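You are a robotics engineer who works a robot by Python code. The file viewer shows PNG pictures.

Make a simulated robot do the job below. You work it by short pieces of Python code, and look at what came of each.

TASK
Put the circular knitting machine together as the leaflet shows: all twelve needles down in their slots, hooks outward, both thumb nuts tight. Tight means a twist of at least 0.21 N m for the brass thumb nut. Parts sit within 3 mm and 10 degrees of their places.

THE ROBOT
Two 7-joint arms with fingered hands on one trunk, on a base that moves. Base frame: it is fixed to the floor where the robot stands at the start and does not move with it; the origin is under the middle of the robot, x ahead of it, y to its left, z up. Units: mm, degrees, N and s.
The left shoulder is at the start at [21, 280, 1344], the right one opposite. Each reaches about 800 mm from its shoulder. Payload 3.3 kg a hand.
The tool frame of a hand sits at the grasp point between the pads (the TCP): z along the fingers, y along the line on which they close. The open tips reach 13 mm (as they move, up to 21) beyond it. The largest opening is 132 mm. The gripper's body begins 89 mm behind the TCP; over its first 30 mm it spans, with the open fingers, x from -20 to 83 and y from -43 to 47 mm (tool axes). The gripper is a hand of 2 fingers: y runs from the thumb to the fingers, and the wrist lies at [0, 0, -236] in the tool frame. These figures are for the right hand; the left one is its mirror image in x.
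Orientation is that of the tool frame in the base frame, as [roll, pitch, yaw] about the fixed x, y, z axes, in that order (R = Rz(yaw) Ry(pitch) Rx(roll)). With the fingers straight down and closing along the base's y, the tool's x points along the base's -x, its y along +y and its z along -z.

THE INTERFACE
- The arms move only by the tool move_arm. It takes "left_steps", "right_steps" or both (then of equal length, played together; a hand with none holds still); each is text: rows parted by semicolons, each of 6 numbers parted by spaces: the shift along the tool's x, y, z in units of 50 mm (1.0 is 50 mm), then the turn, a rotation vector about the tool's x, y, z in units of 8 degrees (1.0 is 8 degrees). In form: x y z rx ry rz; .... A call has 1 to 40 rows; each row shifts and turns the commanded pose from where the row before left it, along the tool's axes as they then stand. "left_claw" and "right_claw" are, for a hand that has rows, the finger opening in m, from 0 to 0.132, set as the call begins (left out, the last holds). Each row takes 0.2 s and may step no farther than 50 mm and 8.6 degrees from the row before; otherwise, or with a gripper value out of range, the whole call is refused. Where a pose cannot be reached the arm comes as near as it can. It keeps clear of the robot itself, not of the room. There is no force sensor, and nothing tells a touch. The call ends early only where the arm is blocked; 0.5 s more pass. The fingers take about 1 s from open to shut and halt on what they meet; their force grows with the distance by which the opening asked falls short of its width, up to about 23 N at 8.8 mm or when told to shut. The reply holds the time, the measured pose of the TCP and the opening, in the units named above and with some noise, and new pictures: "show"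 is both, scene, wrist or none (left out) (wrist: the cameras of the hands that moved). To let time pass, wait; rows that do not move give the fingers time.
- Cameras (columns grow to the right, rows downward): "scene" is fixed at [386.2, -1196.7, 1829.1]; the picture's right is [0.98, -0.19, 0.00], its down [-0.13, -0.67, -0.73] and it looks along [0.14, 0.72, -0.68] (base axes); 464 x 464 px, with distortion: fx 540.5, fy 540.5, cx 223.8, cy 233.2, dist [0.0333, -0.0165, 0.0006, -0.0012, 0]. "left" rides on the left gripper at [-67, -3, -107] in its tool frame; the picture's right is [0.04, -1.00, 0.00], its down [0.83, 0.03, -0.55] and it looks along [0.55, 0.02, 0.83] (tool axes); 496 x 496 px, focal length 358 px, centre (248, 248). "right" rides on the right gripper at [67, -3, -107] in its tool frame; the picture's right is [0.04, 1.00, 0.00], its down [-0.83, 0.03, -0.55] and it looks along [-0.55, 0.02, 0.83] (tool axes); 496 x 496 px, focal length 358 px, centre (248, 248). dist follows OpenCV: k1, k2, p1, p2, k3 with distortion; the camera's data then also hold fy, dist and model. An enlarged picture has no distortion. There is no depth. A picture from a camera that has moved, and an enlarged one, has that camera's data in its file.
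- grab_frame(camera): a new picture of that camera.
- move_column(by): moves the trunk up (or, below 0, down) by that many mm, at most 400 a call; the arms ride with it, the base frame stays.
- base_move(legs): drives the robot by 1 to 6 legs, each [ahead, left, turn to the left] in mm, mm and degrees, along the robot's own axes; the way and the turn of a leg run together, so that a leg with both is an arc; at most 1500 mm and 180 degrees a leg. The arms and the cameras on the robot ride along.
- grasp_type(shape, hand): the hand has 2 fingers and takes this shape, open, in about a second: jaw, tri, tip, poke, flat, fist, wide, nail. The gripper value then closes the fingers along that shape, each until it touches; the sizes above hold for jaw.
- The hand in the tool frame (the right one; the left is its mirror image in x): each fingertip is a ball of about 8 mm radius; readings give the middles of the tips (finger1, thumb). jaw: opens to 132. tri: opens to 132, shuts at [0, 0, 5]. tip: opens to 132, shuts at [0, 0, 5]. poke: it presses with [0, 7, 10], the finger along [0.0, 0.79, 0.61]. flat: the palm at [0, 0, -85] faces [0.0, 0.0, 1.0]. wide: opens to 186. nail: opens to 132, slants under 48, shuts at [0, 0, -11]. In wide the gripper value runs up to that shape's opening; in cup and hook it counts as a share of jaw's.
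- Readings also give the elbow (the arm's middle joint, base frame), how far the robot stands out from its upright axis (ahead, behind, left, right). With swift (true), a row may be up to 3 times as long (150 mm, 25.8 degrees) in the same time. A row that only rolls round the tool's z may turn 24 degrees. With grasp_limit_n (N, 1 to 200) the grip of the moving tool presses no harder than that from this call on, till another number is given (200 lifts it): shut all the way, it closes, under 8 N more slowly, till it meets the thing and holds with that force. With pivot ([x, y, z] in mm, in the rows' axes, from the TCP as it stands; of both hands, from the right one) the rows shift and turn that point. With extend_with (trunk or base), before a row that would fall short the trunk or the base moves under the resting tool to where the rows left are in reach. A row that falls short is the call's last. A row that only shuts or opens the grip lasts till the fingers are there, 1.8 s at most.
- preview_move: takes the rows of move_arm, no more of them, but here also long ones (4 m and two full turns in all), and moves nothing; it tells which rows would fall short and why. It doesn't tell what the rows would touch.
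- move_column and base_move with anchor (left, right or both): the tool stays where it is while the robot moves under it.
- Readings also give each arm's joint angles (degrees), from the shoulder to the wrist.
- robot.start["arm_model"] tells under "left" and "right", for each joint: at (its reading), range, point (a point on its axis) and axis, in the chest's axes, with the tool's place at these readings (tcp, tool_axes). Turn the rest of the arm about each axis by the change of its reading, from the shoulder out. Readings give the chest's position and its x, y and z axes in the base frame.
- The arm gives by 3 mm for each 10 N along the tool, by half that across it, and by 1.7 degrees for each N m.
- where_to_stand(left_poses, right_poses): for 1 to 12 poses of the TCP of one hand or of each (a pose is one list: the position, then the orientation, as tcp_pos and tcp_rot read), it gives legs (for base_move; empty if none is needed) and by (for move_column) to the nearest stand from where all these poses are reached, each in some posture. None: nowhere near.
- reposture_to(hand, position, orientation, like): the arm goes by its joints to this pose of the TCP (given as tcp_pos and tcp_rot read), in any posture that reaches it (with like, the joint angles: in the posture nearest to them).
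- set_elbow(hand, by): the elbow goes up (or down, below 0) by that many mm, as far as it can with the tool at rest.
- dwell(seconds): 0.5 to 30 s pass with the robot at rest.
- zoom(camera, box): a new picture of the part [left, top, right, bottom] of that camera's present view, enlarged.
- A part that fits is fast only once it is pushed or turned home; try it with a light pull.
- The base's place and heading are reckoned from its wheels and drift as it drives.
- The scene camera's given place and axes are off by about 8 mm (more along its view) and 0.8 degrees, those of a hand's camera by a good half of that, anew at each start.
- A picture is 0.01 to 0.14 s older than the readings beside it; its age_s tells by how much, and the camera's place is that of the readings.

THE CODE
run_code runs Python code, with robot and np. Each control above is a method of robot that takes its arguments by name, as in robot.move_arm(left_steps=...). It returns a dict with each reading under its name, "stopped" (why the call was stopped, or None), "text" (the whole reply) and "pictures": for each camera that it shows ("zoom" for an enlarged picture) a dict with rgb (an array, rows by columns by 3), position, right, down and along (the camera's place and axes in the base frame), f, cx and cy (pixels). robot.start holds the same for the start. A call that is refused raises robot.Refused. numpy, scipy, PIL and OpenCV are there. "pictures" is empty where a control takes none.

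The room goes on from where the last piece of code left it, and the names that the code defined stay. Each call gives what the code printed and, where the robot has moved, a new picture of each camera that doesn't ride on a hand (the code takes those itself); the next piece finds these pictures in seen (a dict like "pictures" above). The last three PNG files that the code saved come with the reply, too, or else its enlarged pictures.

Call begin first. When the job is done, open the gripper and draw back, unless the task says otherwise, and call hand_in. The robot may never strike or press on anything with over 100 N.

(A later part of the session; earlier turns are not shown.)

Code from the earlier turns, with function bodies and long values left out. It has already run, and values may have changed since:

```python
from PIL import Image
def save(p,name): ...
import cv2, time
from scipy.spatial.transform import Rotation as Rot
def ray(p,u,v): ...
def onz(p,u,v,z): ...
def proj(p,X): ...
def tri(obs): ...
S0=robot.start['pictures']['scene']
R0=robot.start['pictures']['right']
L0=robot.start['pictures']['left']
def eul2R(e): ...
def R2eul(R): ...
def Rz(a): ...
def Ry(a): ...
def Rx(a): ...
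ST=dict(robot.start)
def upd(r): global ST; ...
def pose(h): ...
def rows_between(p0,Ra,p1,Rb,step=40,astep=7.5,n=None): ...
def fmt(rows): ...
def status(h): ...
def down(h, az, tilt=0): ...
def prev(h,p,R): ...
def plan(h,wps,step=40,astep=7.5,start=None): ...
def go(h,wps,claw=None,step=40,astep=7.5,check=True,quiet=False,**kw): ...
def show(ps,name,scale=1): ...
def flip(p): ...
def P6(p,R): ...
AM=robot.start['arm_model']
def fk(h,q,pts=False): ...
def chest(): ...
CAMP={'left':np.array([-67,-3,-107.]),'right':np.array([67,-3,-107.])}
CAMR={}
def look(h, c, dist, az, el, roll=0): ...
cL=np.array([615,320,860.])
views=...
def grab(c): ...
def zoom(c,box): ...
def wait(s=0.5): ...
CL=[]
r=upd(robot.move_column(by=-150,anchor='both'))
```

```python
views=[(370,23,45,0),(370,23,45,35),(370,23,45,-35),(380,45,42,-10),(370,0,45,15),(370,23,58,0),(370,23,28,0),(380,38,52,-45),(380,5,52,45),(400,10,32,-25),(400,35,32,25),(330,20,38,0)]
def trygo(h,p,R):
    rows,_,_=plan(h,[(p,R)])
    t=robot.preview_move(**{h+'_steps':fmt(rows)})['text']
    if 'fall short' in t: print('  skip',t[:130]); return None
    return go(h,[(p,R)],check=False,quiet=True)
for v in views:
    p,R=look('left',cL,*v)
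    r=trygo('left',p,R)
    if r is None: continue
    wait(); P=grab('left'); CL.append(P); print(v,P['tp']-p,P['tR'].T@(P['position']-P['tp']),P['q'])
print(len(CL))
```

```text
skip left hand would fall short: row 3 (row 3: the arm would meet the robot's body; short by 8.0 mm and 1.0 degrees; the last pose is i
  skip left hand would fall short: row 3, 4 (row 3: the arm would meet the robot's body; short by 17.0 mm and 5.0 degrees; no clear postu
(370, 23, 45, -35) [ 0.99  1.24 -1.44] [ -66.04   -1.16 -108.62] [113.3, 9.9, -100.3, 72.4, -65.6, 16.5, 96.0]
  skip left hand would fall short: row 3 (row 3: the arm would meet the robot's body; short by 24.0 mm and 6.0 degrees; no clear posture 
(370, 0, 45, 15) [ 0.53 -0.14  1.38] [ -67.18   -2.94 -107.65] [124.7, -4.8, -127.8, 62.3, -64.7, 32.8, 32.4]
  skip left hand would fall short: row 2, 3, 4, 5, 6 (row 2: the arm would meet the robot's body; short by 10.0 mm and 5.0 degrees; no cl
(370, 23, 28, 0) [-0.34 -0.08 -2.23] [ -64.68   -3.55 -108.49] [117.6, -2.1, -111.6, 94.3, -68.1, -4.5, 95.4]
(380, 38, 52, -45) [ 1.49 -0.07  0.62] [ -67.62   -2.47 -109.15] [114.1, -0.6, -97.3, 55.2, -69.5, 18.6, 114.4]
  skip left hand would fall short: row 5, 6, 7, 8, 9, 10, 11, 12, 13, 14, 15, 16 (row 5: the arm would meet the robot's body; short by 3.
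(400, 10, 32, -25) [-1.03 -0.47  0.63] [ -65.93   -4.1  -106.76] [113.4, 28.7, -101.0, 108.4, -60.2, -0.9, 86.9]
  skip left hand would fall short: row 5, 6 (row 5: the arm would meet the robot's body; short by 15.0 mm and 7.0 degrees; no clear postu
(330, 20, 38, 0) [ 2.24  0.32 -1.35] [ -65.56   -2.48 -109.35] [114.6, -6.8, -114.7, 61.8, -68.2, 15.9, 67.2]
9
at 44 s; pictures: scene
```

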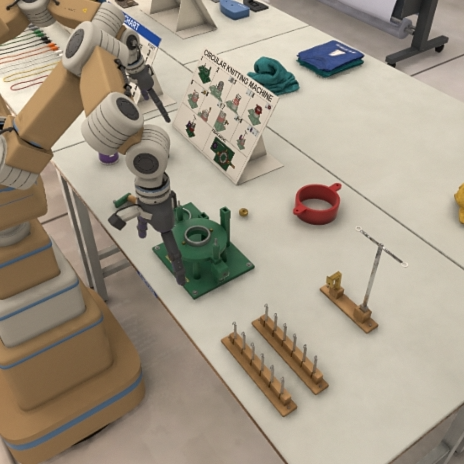

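```python
from scipy.optimize import least_squares
from scipy.sparse import lil_matrix
sift=cv2.SIFT_create(4000,contrastThreshold=0.03,enable_precise_upscale=True) if 'enable_precise_upscale' in (cv2.SIFT_create.__doc__ or '') else cv2.SIFT_create(4000)
print(cv2.__version__)
def feats(P):
    if 'kp' not in P:
        g=cv2.cvtColor(P['rgb'],cv2.COLOR_RGB2GRAY); g=cv2.resize(g,None,fx=2,fy=2,interpolation=cv2.INTER_CUBIC)
        k,d=sift.detectAndCompute(g,None); P['kp']=(np.array([x.pt for x in k])+0.5)/2; P['de']=d   # pixel-edge coords
    return P['kp'],P['de']
def Rc(P): return np.c_[P['right'],P['down'],P['along']]
def tracks(Ps):
    par={}
    def f(a):
        while par.setdefault(a,a)!=a: a=par[a]
        return a
    bf=cv2.BFMatcher()
    for i in range(len(Ps)):
        for j in range(i+1,len(Ps)):
            ki,di=feats(Ps[i]);kj,dj=feats(Ps[j])
            m=[a for a,b in bf.knnMatch(di,dj,k=2) if a.distance<0.7*b.distance]
            m=[a for a in m if np.linalg.norm(ki[a.queryIdx]-kj[a.trainIdx])>2]
            if len(m)<15: continue
            H,ok=cv2.findHomography(ki[[a.queryIdx for a in m]],kj[[a.trainIdx for a in m]],cv2.RANSAC,0.8)
            if ok.sum()<15: continue
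            for a,o in zip(m,ok.ravel()):
                if o: par[f((i,a.queryIdx))]=f((j,a.trainIdx))
    T={}
    for a in list(par): T.setdefault(f(a),[]).append(a)
    return [[(i,*Ps[i]['kp'][k]) for i,k in t] for t in T.values() if len(t)>=4 and len({i for i,k in t})==len(t)]
def resid(Cs,Rs,obs,nT,f=358.3,c=248.):
    ti,ci,uv=obs
    d=np.einsum('nij,nj->ni',Rs[ci],np.c_[(uv-c)/f,np.ones(len(uv))]);d/=np.linalg.norm(d,axis=1)[:,None]
    M=np.eye(3)-d[:,:,None]*d[:,None,:];A=np.zeros((nT,3,3));b=np.zeros((nT,3))
    np.add.at(A,ti,M);np.add.at(b,ti,np.einsum('nij,nj->ni',M,Cs[ci]))
    X=np.linalg.solve(A+1e-9*np.eye(3),b[:,:,None])[:,:,0]
    Y=np.einsum('nji,nj->ni',Rs[ci],X[ti]-Cs[ci])
    return Y[:,:2]/Y[:,2:]*f+c-uv,X
def mkobs(T): 
    a=np.array([(n,)+o for n,t in enumerate(T) for o in t]);return a[:,0].astype(int),a[:,1].astype(int),a[:,2:]
def calib(Ps,T,mode):
    obs=mkobs(T);h=Ps[0]['h']
    if mode=='pic': C=np.array([P['position'] for P in Ps]);R=np.array([Rc(P) for P in Ps])
    elif mode=='tcp': C=np.array([P['tp']+P['tR']@CAMP[h] for P in Ps]);R=np.array([P['tR']@CAMR[h] for P in Ps])
    def app(x): return C+R@x[:3],R@Rot.from_rotvec(np.radians(x[3:6])).as_matrix()
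    s=least_squares(lambda x:resid(*app(x),obs,len(T))[0].ravel(),np.zeros(6),loss='soft_l1',f_scale=0.3)
    e=resid(*app(s.x),obs,len(T))[0]
    print(mode,s.x,'median px',np.median(np.linalg.norm(e,axis=1)))
    print('  per view',np.array([np.median(e[obs[1]==i],axis=0) for i in range(len(Ps))]).T)
    return s.x
TL=tracks(CL);print(len(TL))
xl=calib(CL,TL,'pic');xl2=calib(CL,TL,'tcp')
```

```text
4.12.0
1411
pic [ 4.82  2.04 -5.53 -0.27 -1.44  2.59] median px 0.7421629788638895
  per view [[-0.17 -0.22  0.89  0.88  0.22 -0.63 -0.36 -0.55 -0.04]
 [-0.32  1.1  -1.22  0.07 -0.38  0.81  0.33 -0.16 -0.01]]
tcp [-9.62  1.73 -9.7  -0.21  0.42 -0.72] median px 0.7558600698481244
  per view [[-0.64  0.1   0.94  0.08  0.05 -0.74  0.77  0.12 -0.34]
 [ 0.62 -0.16 -1.2   0.18 -0.23  0.88 -1.04  0.24  0.47]]
at 44 s; pictures: none, as the robot has not moved
```

```python
def freeBA(Ps,T):
    obs=mkobs(T);C=np.array([P['position'] for P in Ps]);R=np.array([Rc(P) for P in Ps]);n=len(Ps)
    def app(x):
        x=x.reshape(n,6);return C+x[:,:3],R@Rot.from_rotvec(np.radians(x[:,3:])).as_matrix()
    s=least_squares(lambda x:np.r_[resid(*app(x),obs,len(T))[0].ravel(),0.01*x],np.zeros(6*n),loss='soft_l1',f_scale=0.3,max_nfev=25)
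    e,X=resid(*app(s.x),obs,len(T));print('free median',np.median(np.linalg.norm(e,axis=1)))
    return app(s.x)+(X,)
Cf,Rf,Xf=freeBA(CL,TL)
def he(Ps,Cf,Rf,mode):
    h=Ps[0]['h']
    if mode=='pic': C=np.array([P['position'] for P in Ps]);R=np.array([Rc(P) for P in Ps])
    else: C=np.array([P['tp']+P['tR']@CAMP[h] for P in Ps]);R=np.array([P['tR']@CAMR[h] for P in Ps])
    m=Cf.mean(0)
    def res(x):
        G=Rot.from_rotvec(np.radians(x[9:12])).as_matrix()
        C2=(Cf-m)@G.T*(1+x[12]/100)+m+x[6:9];R2=G@Rf
        dp=C+R@x[:3]-C2; dr=np.degrees(Rot.from_matrix(R@Rot.from_rotvec(np.radians(x[3:6])).as_matrix()@R2.transpose(0,2,1)).as_rotvec())
        return np.c_[dp,dr*4]
    s=least_squares(lambda x:res(x).ravel(),np.zeros(13));print(mode,s.x);print(res(s.x)/[1,1,1,4,4,4])
he(CL,Cf,Rf,'pic');he(CL,Cf,Rf,'tcp')
for P in CL: print(np.degrees(Rot.from_matrix(P['tR'].T@Rc(P)@CAMR['left'].T).as_rotvec()),P['age_s'])
```

```text
free median 0.13340756792643269
pic [-4.63  2.89 -4.7  -0.11 -0.12  0.28 -0.52 -3.75  5.62 -1.05  1.02 -1.1   0.44]
[[ 0.42 -0.22 -0.01  0.09 -0.08  0.  ]
 [-0.01 -0.04 -0.73  0.04  0.16  0.01]
 [ 0.55 -1.15  1.01  0.04 -0.07 -0.02]
 [ 0.37 -0.06 -0.07  0.08 -0.04 -0.12]
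 [-0.84 -0.1   0.27 -0.03 -0.02  0.05]
 [-0.9   0.85  0.01 -0.07  0.07  0.04]
 [-0.38 -0.33  0.18  0.05  0.05  0.05]
 [ 0.22  0.83 -1.04  0.03 -0.    0.11]
 [ 0.57  0.21  0.37 -0.12  0.05 -0.03]]
tcp [-4.8   2.38 -1.75  0.   -0.11  0.43  0.61 -3.53  1.87 -0.92  1.15 -1.11  0.01]
[[-0.91  0.25 -0.16 -0.15  0.11 -0.04]
 [-0.18 -0.13  0.35  0.03 -0.11  0.01]
 [ 0.11 -0.43  0.53  0.01 -0.16 -0.02]
 [-0.18  0.06 -0.69 -0.09 -0.05 -0.06]
 [-0.07  0.15  0.92 -0.06 -0.02 -0.03]
 [-0.84 -0.02 -0.73  0.05 -0.    0.07]
 [ 0.78  0.23 -0.12  0.06 -0.02 -0.08]
 [ 0.55 -0.76  0.75 -0.05  0.09 -0.01]
 [ 0.75  0.65 -0.85  0.07  0.02  0.03]]
[-0.09  0.18  0.17] 0.018
[-0.05 -0.22  0.1 ] 0.042
[ 0.   -0.11  0.06] 0.043
[ 0.02 -0.02  0.21] 0.02
[ 0.04  0.02 -0.01] 0.018
[-0.15 -0.14  0.02] 0.044
[-0.02 -0.16 -0.05] 0.034
[-0.03  0.11  0.02] 0.036
[-0.24 -0.11  0.06] 0.027
at 44 s; pictures: none, as the robot has not moved
```

```python
# map of leaflet points with descriptors from last view
def mapfrom(Ps,T,X,i):
    D=[];XX=[]
    for t,x in zip(T,X):
        for o in t:
            if o[0]==i:
                k=np.argmin(np.linalg.norm(Ps[i]['kp']-np.array(o[1:]),axis=1));D.append(Ps[i]['de'][k]);XX.append(x)
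    return np.array(D),np.array(XX)
MD,MX=mapfrom(CL,TL,Xf,8)
K0=np.array([[358.3,0,248],[0,358.3,248],[0,0,1.]])
def pnp(P,MD,MX):
    k,d=feats(P);m=[a for a,b in cv2.BFMatcher().knnMatch(MD,d,k=2) if a.distance<0.7*b.distance]
    X=MX[[a.queryIdx for a in m]];u=k[[a.trainIdx for a in m]]
    R=Rc(P).T;ok,rv,tv,inl=cv2.solvePnPRansac(X,u,K0,None,cv2.Rodrigues(R)[0],(-R@P['position']).reshape(3,1),True,reprojectionError=0.5)
    rv,tv=cv2.solvePnPRefineLM(X[inl[:,0]],u[inl[:,0]],K0,None,rv,tv)
    R=cv2.Rodrigues(rv)[0].T;return -R@tv.ravel(),R,len(inl)
def vis_tcp(P):
    C,R,n=pnp(P,MD,MX);Rt=R@CAMR['left'].T;return C-Rt@CAMP['left'],Rt
P=grab('left');v0,Rv0=vis_tcp(P);t0=P['tp'];c0=P['position'];cum=np.zeros(3)
for s in [(0,0,0),(0,0,0),(0,0,0),(.4,0,0),(.4,0,0),(.4,0,0),(0,.4,0),(0,.4,0),(0,0,-.5),(0,0,-.5),(-20,0,0),(20,0,0),(0,20,0),(0,-20,0),(-1.2,-.8,1),(0,0,0)]:
    cum+=s
    upd(robot.move_arm(left_steps=fmt([np.r_[np.array(s)/50,0,0,0]])));P=grab('left');v,Rv=vis_tcp(P)
    print(cum,'vis',Rv0.T@(v-v0),np.degrees(Rot.from_matrix(Rv0.T@Rv).as_rotvec()),'tcp',Rv0.T@(P['tp']-t0),'cam',Rv0.T@(P['position']-c0),ST['clock'])
```

```text
[0. 0. 0.] vis [-0.01 -0.17 -0.05] [-0.05  0.    0.05] tcp [0.02 0.22 0.  ] cam [-0.07  0.19 -0.03] 43.8
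[0. 0. 0.] vis [ 0.01 -0.25 -0.09] [-0.05 -0.01  0.05] tcp [-0.03  0.09 -0.01] cam [-0.03  0.09 -0.01] 44.1
[0. 0. 0.] vis [-0.01 -0.15 -0.07] [-0.04 -0.01  0.04] tcp [-0.03  0.09 -0.01] cam [-0.03  0.09 -0.01] 44.4
[0.4 0.  0. ] vis [ 0.74 -0.85 -0.78] [-0.05 -0.04  0.06] tcp [ 0.35 -1.08 -1.67] cam [ 0.09  0.51 -1.15] 45.0
[0.8 0.  0. ] vis [ 0.83 -0.81 -0.65] [-0.06 -0.05  0.04] tcp [ 0.4  -1.04 -1.54] cam [ 0.14  0.55 -1.02] 45.5
[1.2 0.  0. ] vis [ 0.75 -0.73 -0.55] [-0.05 -0.05  0.04] tcp [ 0.33 -0.95 -1.46] cam [ 0.08  0.64 -0.94] 45.7
[1.2 0.4 0. ] vis [ 0.67 -0.7  -0.53] [-0.05 -0.04  0.05] tcp [ 0.33 -0.95 -1.46] cam [-0.01  0.61 -0.97] 46.0
[1.2 0.8 0. ] vis [ 0.77 -0.64 -0.62] [-0.05 -0.06  0.03] tcp [ 0.33 -0.95 -1.46] cam [-0.01  0.61 -0.97] 46.3
[ 1.2  0.8 -0.5] vis [ 0.99 -0.55 -1.23] [-0.05 -0.05  0.04] tcp [ 0.63 -0.83 -2.1 ] cam [ 0.28  0.72 -1.61] 46.8
[ 1.2  0.8 -1. ] vis [ 1.02 -0.56 -1.3 ] [-0.06 -0.05  0.06] tcp [ 0.38  1.51 -3.08] cam [ 0.11 -0.41 -0.17] 47.1
[-18.8   0.8  -1. ] vis [-19.61  -0.29  -1.8 ] [-0.11  0.14  0.02] tcp [-20.01   0.57  -3.75] cam [-22.13  -0.06  -2.17] 47.7
[ 1.2  0.8 -1. ] vis [ 0.76  0.11 -1.05] [-0.03 -0.09  0.06] tcp [ 0.81  1.03 -1.53] cam [-0.15  0.91  0.04] 48.5
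[ 1.2 20.8 -1. ] vis [ 1.04 20.1  -0.96] [-0.02 -0.05  0.02] tcp [ 0.13 21.48 -2.64] cam [-0.21 19.4   0.03] 49.3
[ 1.2  0.8 -1. ] vis [ 0.57 -0.82 -1.9 ] [-0.2   0.02  0.05] tcp [ 0.95  0.05 -2.74] cam [ 0.4  -0.77 -1.86] 49.9
[-0.  0.  0.] vis [-0.6  -1.49 -0.65] [-0.04 -0.01  0.02] tcp [-0.48 -1.4  -1.85] cam [-1.29 -1.1   0.72] 50.4
[-0.  0.  0.] vis [-0.58 -1.13 -0.61] [-0.03 -0.05  0.02] tcp [-0.49 -1.08 -1.86] cam [-1.21 -0.75  0.74] 50.7
at 51 s; pictures: scene
```

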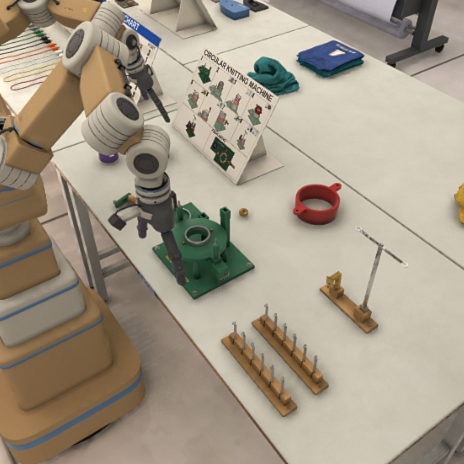

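```python
z=zoom('scene',[0,120,200,460]);show(z,'a.png',2)
cy=np.array([439,322,830.])
p,R=look('left',cy,260,23,70);print(p)
r=trygo('left',p,R)
p,R=look('left',cy,240,23,60);print(p)
if r is None: r=trygo('left',p,R)
P=grab('left');show(P,'b.png',2);print(status('left'))
```

```text
[392.81 304.97 954.43]
  skip left hand would fall short: row 4, 5 (row 4: the arm would meet the robot's body; short by 17.0 mm and 6.0 degrees; another postur
[383.01 300.36 926.7 ]
left t=52.3 pos=[381.7, 300.9, 924.6] rot=[179.9, 3.5, 22.4] open=132.1 j=[110.4, -3.5, -123.8, 58.2, -70.9, 37.0, 60.2] stop=None
at 52 s; pictures: scene, a.png, b.png
```

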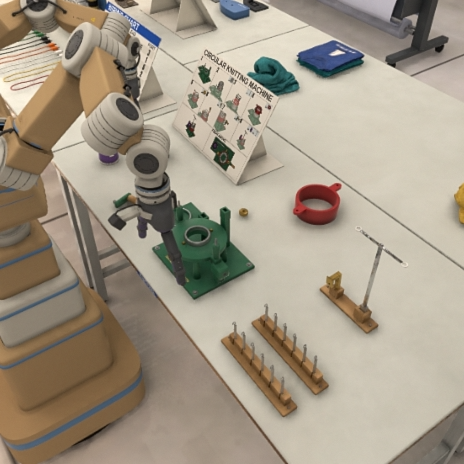

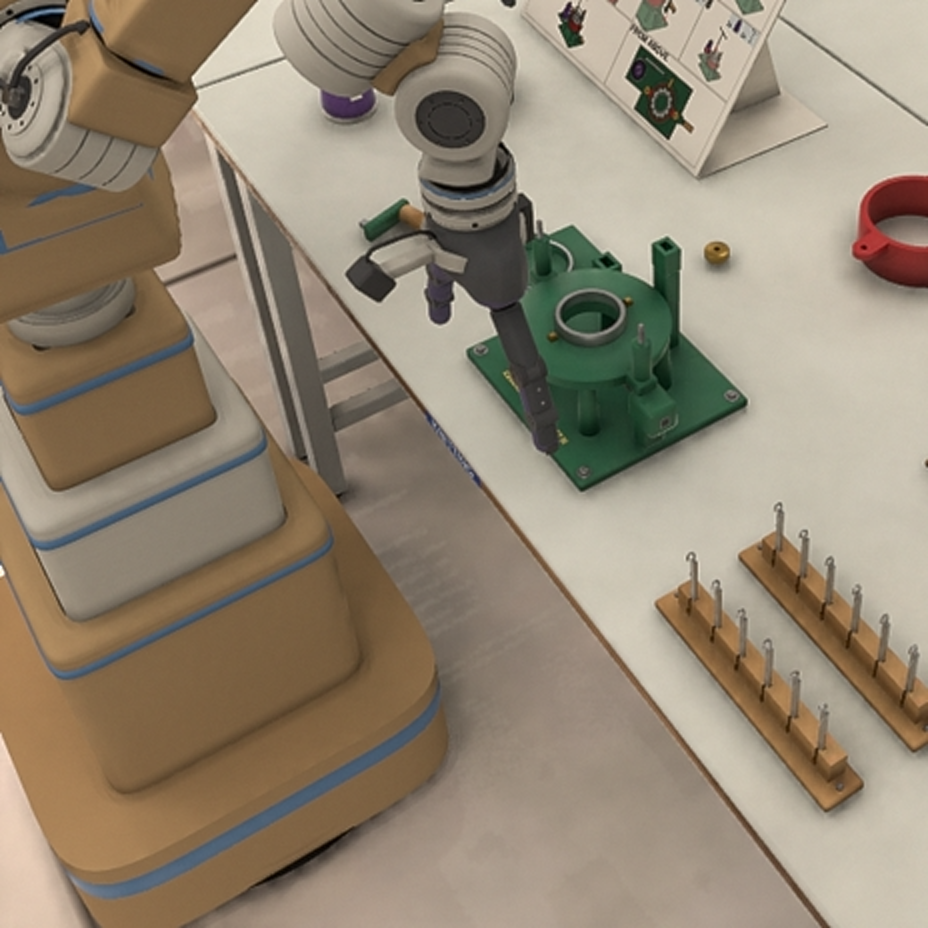

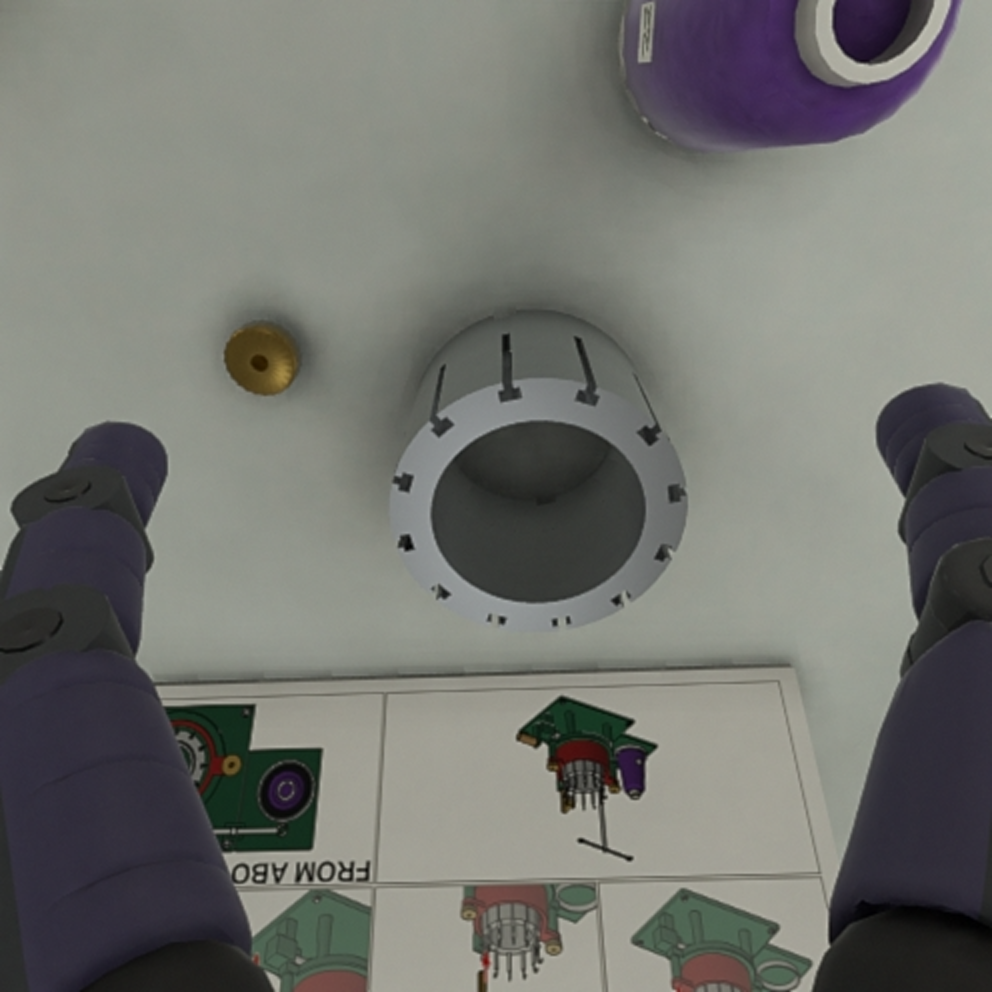

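```python
def avgpose(P):
    h=P['h'];C=0.5*(np.array(P['position'])+P['tp']+P['tR']@CAMP[h])
    R=Rot.from_matrix([Rc(P),P['tR']@CAMR[h]]).mean().as_matrix();return C,R
def he2(Ps,Cf,Rf):
    C,R=map(np.array,zip(*[avgpose(P) for P in Ps]));m=Cf.mean(0)
    def res(x):
        G=Rot.from_rotvec(np.radians(x[9:12])).as_matrix()
        C2=(Cf-m)@G.T*(1+x[12]/100)+m+x[6:9];R2=G@Rf
        dp=C+R@x[:3]-C2; dr=np.degrees(Rot.from_matrix(R@Rot.from_rotvec(np.radians(x[3:6])).as_matrix()@R2.transpose(0,2,1)).as_rotvec())
        return np.c_[dp/0.4,dr/0.05]
    s=least_squares(lambda x:np.r_[res(x).ravel(),x[:3]/4],np.zeros(13));print(s.x,'sd',np.sqrt(np.diag(np.linalg.inv(s.jac.T@s.jac))));print(res(s.x).std(0)*[.4,.4,.4,.05,.05,.05]);return s.x
HE={'left':he2(CL,Cf,Rf)[:6],'right':np.zeros(6)}
def fix(P):
    if 'h' not in P: return P
    C,R=avgpose(P);x=HE[P['h']];Q=dict(P);Q['position']=C+R@x[:3];R=R@Rot.from_rotvec(np.radians(x[3:6])).as_matrix()
    Q['right'],Q['down'],Q['along']=R.T;Q.pop('h');Q['hand']=P['h'];Q['raw']=P
    Q['tR']=avgpose(P)[1]@CAMR[P['h']].T;Q['tp']=C-Q['tR']@CAMP[P['h']];return Q
def zoomat(h,X,size_mm,P=None,minpx=83):
    P=fix(P if P is not None else grab(h));u,v=proj(P,X)[0];d=(np.array(X)-P['position'])@P['along'];s=max(minpx,size_mm/d*P['f'])/2
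    W=P['rgb'].shape[0];s=min(s,W/2);u=np.clip(u,s,W-s);v=np.clip(v,s,W-s)
    return fix(zoom(h,[u-s,v-s,u+s,v+s]))
C1=fix(zoom('left',[185,150,355,320]));print(C1['f'],C1['cx'],C1['cy'],C1['raw']['along'],P['along'])
Z1=fix(zoom('left',[215,145,298,228]))
show([C1,Z1],'a.png',1.5)
p,R=look('left',cy,240,-20,40);print(p)
r=trygo('left',p,R);wait()
C2=zoomat('left',[445,322,810],130);show([grab('left'),C2],'b.png',1.5)
```

```text
[-4.65  2.57 -2.47 -0.05 -0.12  0.37  0.53 -3.45  3.21 -0.97  1.09 -1.13  0.06] sd [0.32 0.38 1.86 0.03 0.04 0.09 1.3  0.47 1.29 0.06 0.03 0.08 0.47]
[0.45 0.33 0.39 0.03 0.05 0.04]
1045.4 183.8 285.9 [ 0.47  0.17 -0.86] [ 0.47  0.17 -0.86]
[355.61 354.43 900.35]
at 55 s; pictures: scene, a.png, b.png
```

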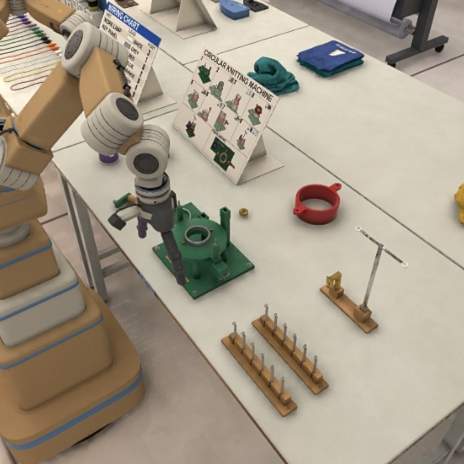

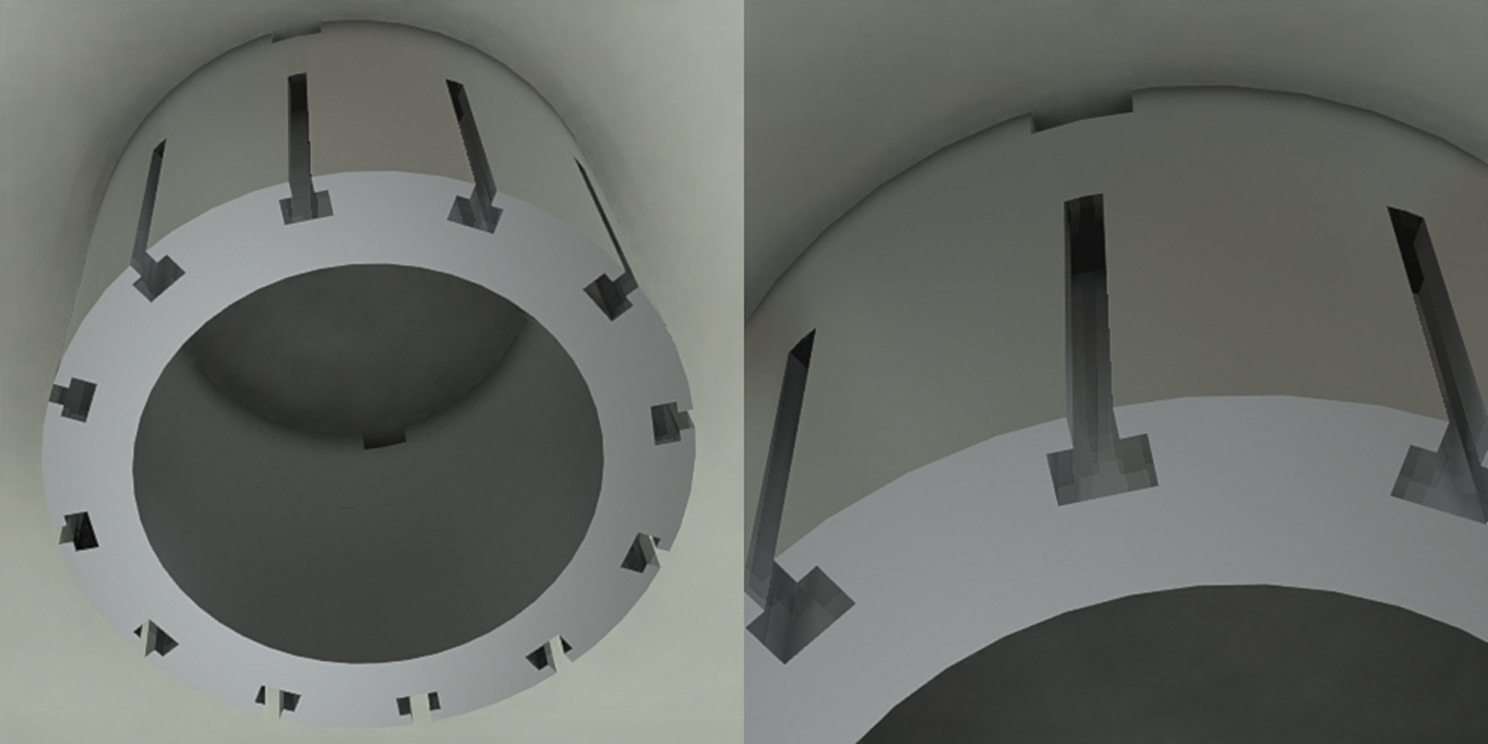

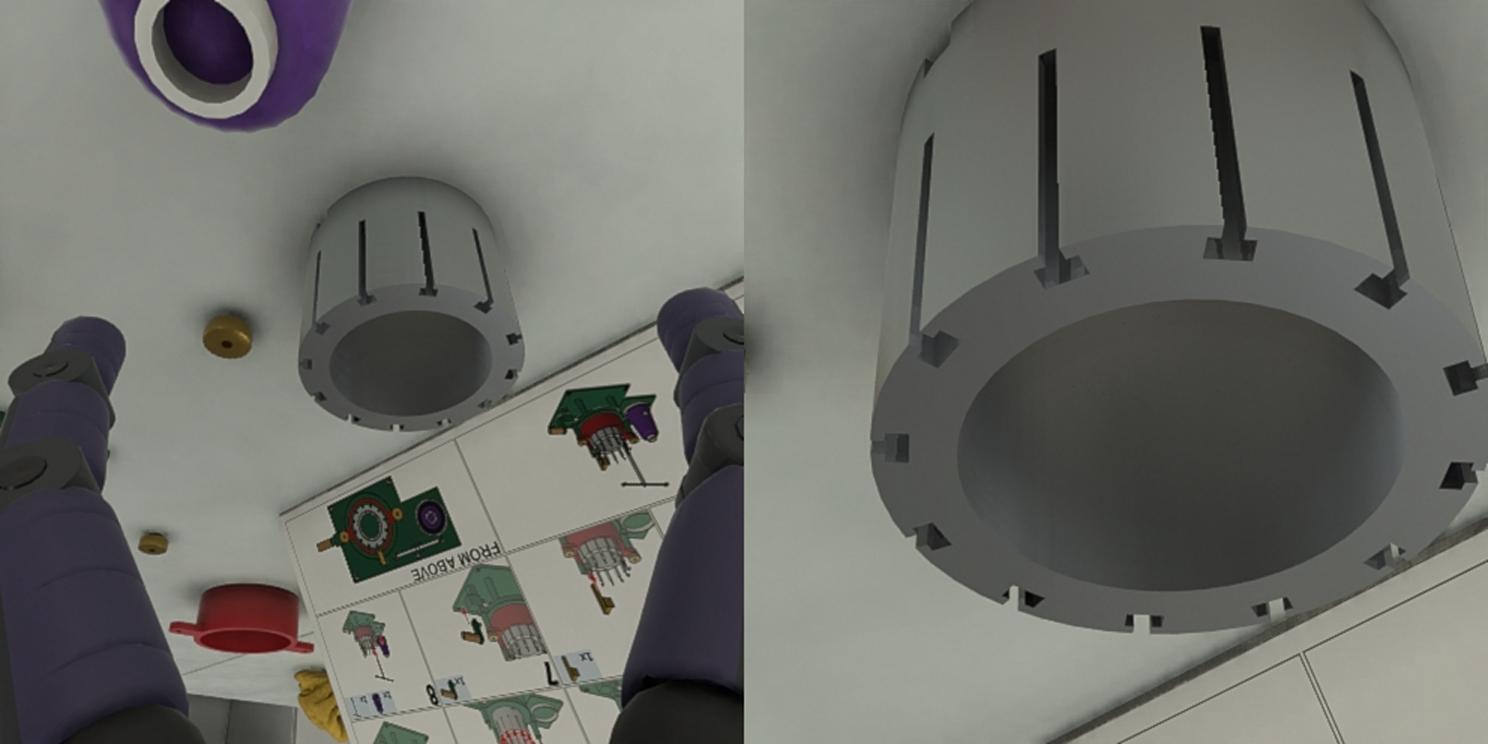

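```python
r=go('left',[([370,330,990],down('left',0,10))])
from scipy.ndimage import map_coordinates, gaussian_filter
def circ(c,r,a0=0,a1=360,n=60,R=None):
    a=np.radians(np.linspace(a0,a1,n,endpoint=False)+(a1-a0)/n/2);R=np.eye(3) if R is None else R
    return np.c_[np.array(c)+(r*np.c_[np.cos(a),np.sin(a),0*a])@R.T,np.c_[-np.sin(a),np.cos(a),0*a]@R.T]
def seg(a,b,n=6,m=0.15):
    a=np.array(a,float);b=np.array(b,float);t=np.linspace(m,1-m,n)[:,None];d=(b-a)/np.linalg.norm(b-a)
    return np.c_[a+t*(b-a),np.tile(d,(n,1))]
def xf(E,R,t): return np.c_[E[:,:3]@R.T+t,E[:,3:]@R.T]
def sm(P):
    if 'sm' not in P: P['sm']=gaussian_filter(np.sqrt(P['rgb'].astype(float)+8)*20,(0.9,0.9,0))
    return P['sm']
def findedges(P,E,w,thr=1.5):
    u=proj(P,E[:,:3]);t=proj(P,E[:,:3]+0.05*E[:,3:])-u;t/=np.linalg.norm(t,axis=1)[:,None]+1e-12;n=np.c_[-t[:,1],t[:,0]]
    s=np.arange(-w-1,w+1.01,0.5);I=sm(P);acc=0
    for k in(-1.5,0,1.5):
        q=u[:,None,:]+s[None,:,None]*n[:,None,:]+k*t[:,None,:]-0.5
        acc=acc+np.stack([map_coordinates(I[:,:,c],[q[...,1],q[...,0]],order=1,mode='nearest') for c in range(3)],-1)/3
    g=np.linalg.norm(acc[:,2:]-acc[:,:-2],axis=2)/np.sqrt(3);s=s[1:-1]
    pk=np.zeros_like(g);pk[:,1:-1]=np.where((g[:,1:-1]>=g[:,2:])&(g[:,1:-1]>=g[:,:-2]),g[:,1:-1],0)
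    i=np.argmax(np.sqrt(pk)*np.exp(-0.5*(s/(0.8*w))**2),axis=1).clip(1,len(s)-2);k=np.arange(len(u))
    a,b,c=g[k,i-1],g[k,i],g[k,i+1];off=s[i]+0.25*(a-c)/(a-2*b+c-1e-9)
    H,W=I.shape[:2];ok=(pk[k,i]>thr)&(u[:,0]>3)&(u[:,0]<W-3)&(u[:,1]>3)&(u[:,1]<H-3)
    return u+off[:,None]*n,n,ok
def efit(model,x0,Ps,free=None,ws=(12,6,3,2),prior=None,thr=1.5,verbose=True):
    # model(x,P)-> Nx6 (NaN rows are skipped)
    x=np.array(x0,float);free=list(range(len(x))) if free is None else list(free);xp=x.copy()
    for w in ws:
        ob=[]
        for P in Ps:
            E=model(x,P);v=~np.isnan(E[:,0]);q,n,ok=findedges(P,E[v],w,thr);ob.append((np.where(v)[0][ok],q[ok],n[ok],v.sum()))
        def res(y,wp=True):
            z=x.copy();z[free]=y;o=[np.nan_to_num(((proj(P,model(z,P)[i,:3])-q)*n).sum(1)) for P,(i,q,n,_) in zip(Ps,ob)]
            if prior is not None and wp: o.append(0.3*((z-xp)/np.array(prior,float))[free])
            return np.concatenate(o)
        s=least_squares(res,x[free],loss='cauchy',f_scale=max(0.5,w/5));x[free]=s.x
    e=res(s.x,False);inl=(np.abs(e)<1).sum()/sum(o[3] for o in ob)
    if verbose: print('fit',x,'med %.2f inl %.2f'%(np.median(np.abs(e)),inl))
    efit.inl=inl
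    return x
def over(P,E,sc=2,col=(255,0,0),rot=False):
    a=cv2.resize(P['rgb'],None,fx=sc,fy=sc,interpolation=cv2.INTER_CUBIC);E=E[~np.isnan(E[:,0])]
    for u in proj(P,E[:,:3]):
        if np.all(np.abs(u)<5000): cv2.circle(a,(int((u[0]*sc-.5)*8),int((u[1]*sc-.5)*8)),9,col,-1,cv2.LINE_AA,3)
    return a[::-1,::-1] if rot else a
def cyl_local(Ro,Ri,r0,r1,w,sw):
    E=[circ([0,0,0],Ri,n=72)]
    for k in range(12):
        L=[circ([0,0,0],Ro,5,25,6),seg([r0,-w/2,0],[r0,w/2,0],5),seg([r0,-w/2,0],[r1,-w/2,0],3,.25),seg([r0,w/2,0],[r1,w/2,0],3,.25),seg([r1,-w/2,0],[r1,-sw/2,0],1,.5),seg([r1,w/2,0],[r1,sw/2,0],1,.5),seg([r1,sw/2,0],[Ro,sw/2,0],1,.5),seg([r1,-sw/2,0],[Ro,-sw/2,0],1,.5)]
        E.append(xf(np.vstack(L),Rz(30*k),0))
    return np.vstack(E)
X,e=tri([(C1,308/1.5,222/1.5),(C2,(1063-744)/1.5,281/1.5)]);print(X,e)
zt=X[2]
pts=np.array([onz(C1,u/1.5,v/1.5,zt) for u,v in [(133,460),(603,460),(370,264),(365,663),(43,450),(695,450),(280,200),(285,224),(333,215),(328,190)]]);print(pts)
```

```text
left t=56.3 pos=[370.2, 328.9, 988.6] rot=[180.0, -9.9, 0.1] open=132.1 j=[121.3, 14.7, -116.0, 87.9, -66.0, 21.7, 50.3] stop=None err [ 0.2 -1.1 -1.4] [-0.   0.1  0.1]
[422.25 317.37 804.14] [4.46 4.46]
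[[471.24 300.97 804.14]
 [443.14 378.74 804.14]
 [422.07 326.41 804.14]
 [499.51 355.91 804.14]
 [474.64 285.51 804.14]
 [435.81 393.   804.14]
 [416.55 308.74 804.14]
 [420.17 310.9  804.14]
 [416.08 317.65 804.14]
 [412.35 315.37 804.14]]
at 56 s; pictures: scene
```

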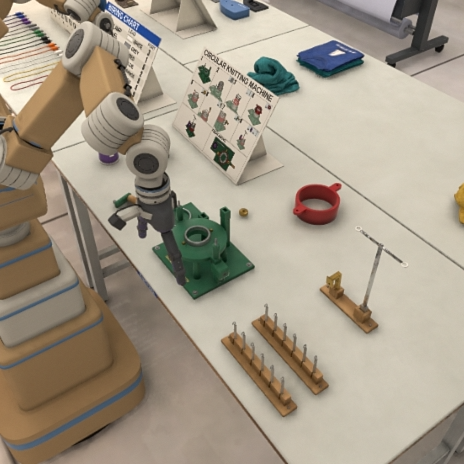

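```python
X,e=tri([(C1,309/1.5,219/1.5),(C2,(947-744)/1.5,353/1.5)]);print(X,e)
zt=X[2]
pts=np.array([onz(C1,u/1.5,v/1.5,zt) for u,v in [(133,460),(603,460),(370,264),(365,663),(43,450),(695,450),(280,200),(285,224),(333,215),(328,190)]])
def fitcirc(p):
    A=np.c_[2*p[:,:2],np.ones(len(p))];s=np.linalg.lstsq(A,(p[:,:2]**2).sum(1),rcond=None)[0];return s[:2],np.sqrt(s[2]+s[:2]@s[:2])
c,ri=fitcirc(pts[:4]);print(c,ri,np.linalg.norm(pts[:,:2]-c,axis=1))
d=pts[6:].mean(0)[:2]-c;yaw=np.degrees(np.arctan2(d[1],d[0]))
def mcyl(x,P): return xf(cyl_local(*x[4:10]),Rz(x[3]),x[:3])
x=[*c,zt,yaw,50,ri,43.5,47.5,7.5,3]
x=efit(mcyl,x,[C1,C2],free=range(6),ws=(10,5))
x=efit(mcyl,x,[C1,C2,Z1],ws=(5,3,2));xcyl=x
show([over(C1,mcyl(x,0)),over(C2,mcyl(x,0))],'a.png')
```

```text
[405.97 309.26 835.79] [0.1 0.1]
[442.89 332.49] 35.91027535872841 [35.95 35.95 35.87 35.88 49.65 49.82 47.48 43.85 43.73 47.51]
fit [ 442.99  332.67  835.97 -147.73   49.86   35.97   43.5    47.5     7.5     3.  ] med 0.85 inl 0.55
fit [ 442.77  332.48  836.1  -147.76   49.78   35.93   43.58   47.4     6.91    3.13] med 0.26 inl 0.50
at 56 s; pictures: a.png
```

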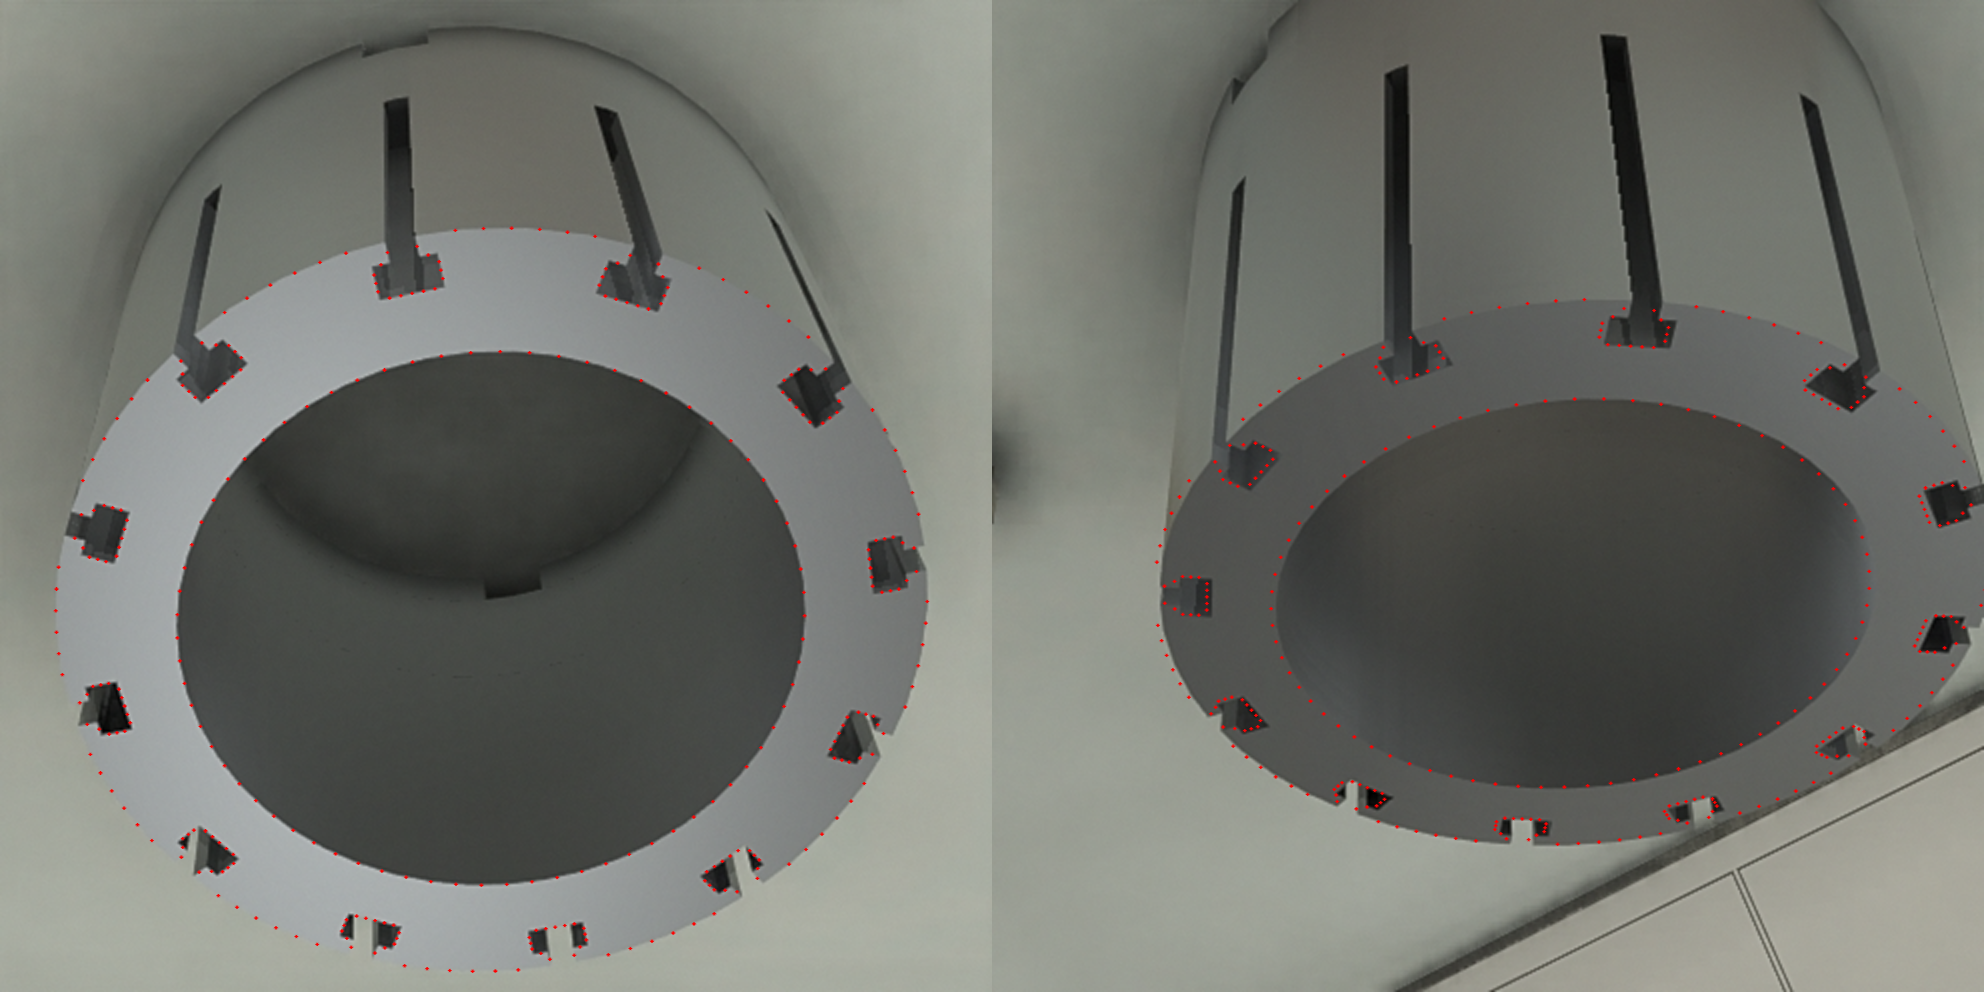

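```python
def mb(x,P): return circ([xcyl[0],xcyl[1],x[0]],49.8,-215,-160,20)
print(efit(mb,[768],[C1],ws=(10,4)))
def zon(P,u,v,xy):
    o,d=ray(P,u,v);t=((np.array(xy)-o[:2])@d[:2])/(d[:2]@d[:2]);return o+t*d
print('slit bottom',zon(C1,297/1.5,74/1.5,xcyl[:2]+50*Rz(-147.76)[:2,0]),'notch top',zon(C1,297/1.5,36/1.5,xcyl[:2]+50*Rz(-147.76)[:2,0]))
print('notch w',onz(C1,272/1.5,42/1.5,774)-onz(C1,321/1.5,32/1.5,774))
show([cv2.resize(S0['rgb'][150:464,0:200],None,fx=3,fy=3),cv2.resize(L0['rgb'][20:360,130:380],None,fx=3,fy=3)],'a.png')
```

```text
fit [761.17] med 0.14 inl 0.95
[761.17]
slit bottom [400.46 305.87 789.68] notch top [400.38 306.06 768.05]
notch w [ 4.47 -7.3   0.  ]
at 56 s; pictures: a.png
```

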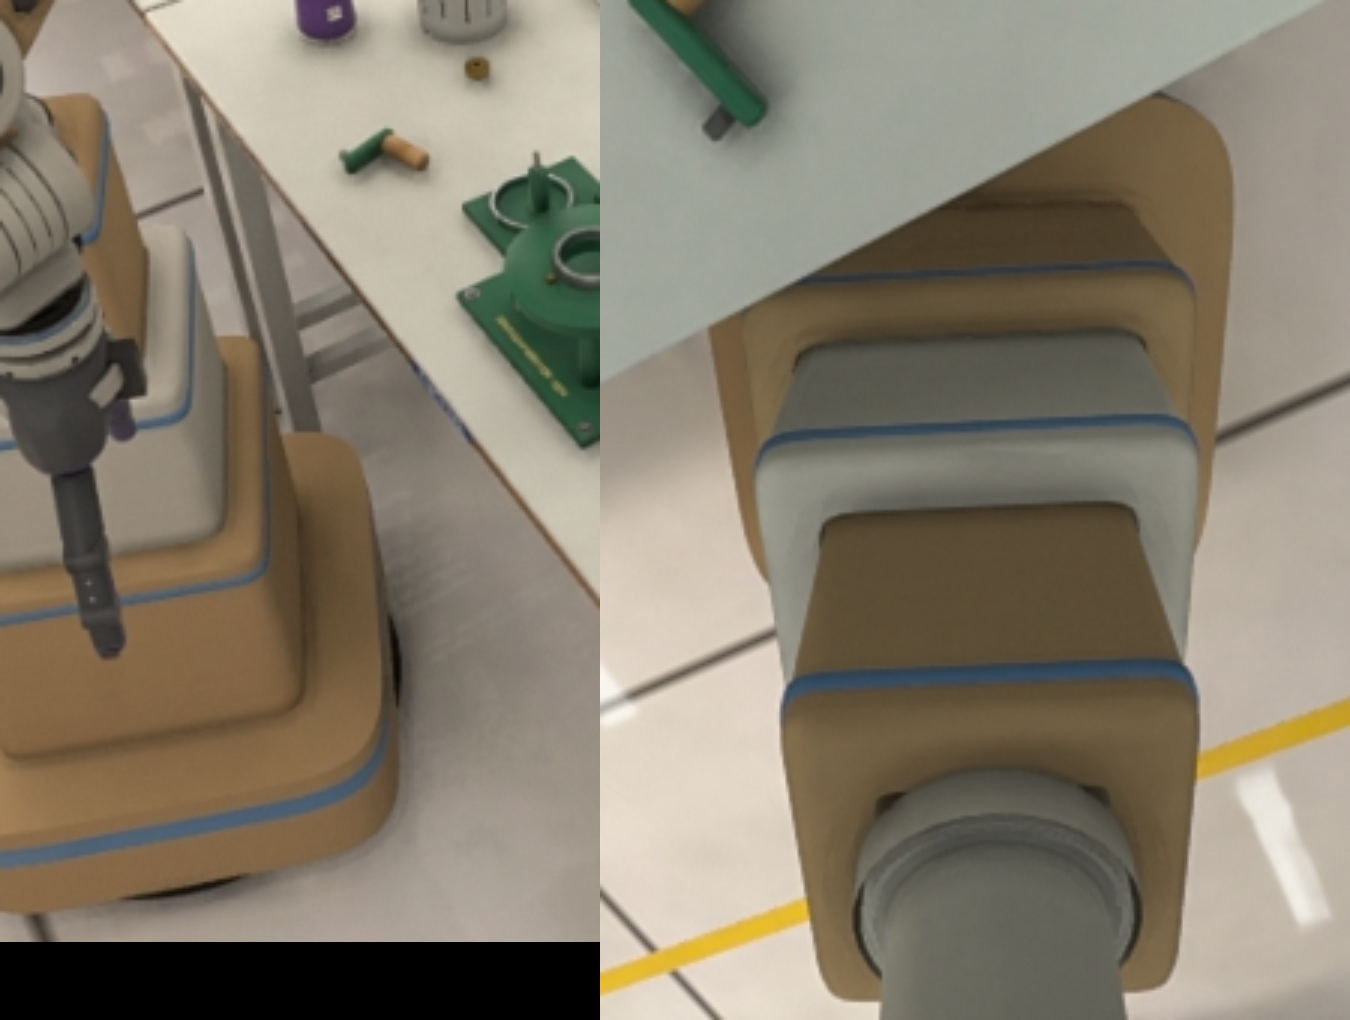

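```python
for n,a,b in [('top',(97,232),(1185,675)),('grey',(186,412),(1185,428)),('tan',(263,570),(1182,274))]:
    print(n,tri([(S0,a[0]/3,150+a[1]/3),(L0,130+(b[0]-600)/3,20+b[1]/3)]))
print('edge',onz(L0,130,20+370/3,761),onz(L0,130+720/3,20,761))
```

```text
top (array([ 98.82, -89.51, 880.07]), array([0.68, 0.68]))
grey (array([ 132.15, -123.27,  676.7 ]), array([0.7, 0.7]))
tan (array([ 166.22, -156.3 ,  464.15]), array([1.19, 1.19]))
edge [202.08 169.28 761.  ] [ 335.51 -144.71  761.  ]
at 56 s; pictures: none, as the robot has not moved
```

```python
mc=np.array([500,-170,845.])
p,R=look('right',mc,330,40,55);print(p)
r=go('right',[(p,R)])
wait();M1=fix(grab('right'));M1z=zoomat('right',mc,220);show([M1,M1z],'a.png',2)
```

```text
[ 411.28 -250.2  1010.  ]
right t=59.1 pos=[408.7, -248.0, 1012.1] rot=[-179.9, 1.4, -140.0] open=132.2 j=[146.7, -18.4, 121.6, 133.7, 47.3, 29.2, 51.7] stop=None err [-2.58  2.2   2.1 ] [-0.14  0.01 -0.  ]
at 60 s; pictures: scene, a.png
```

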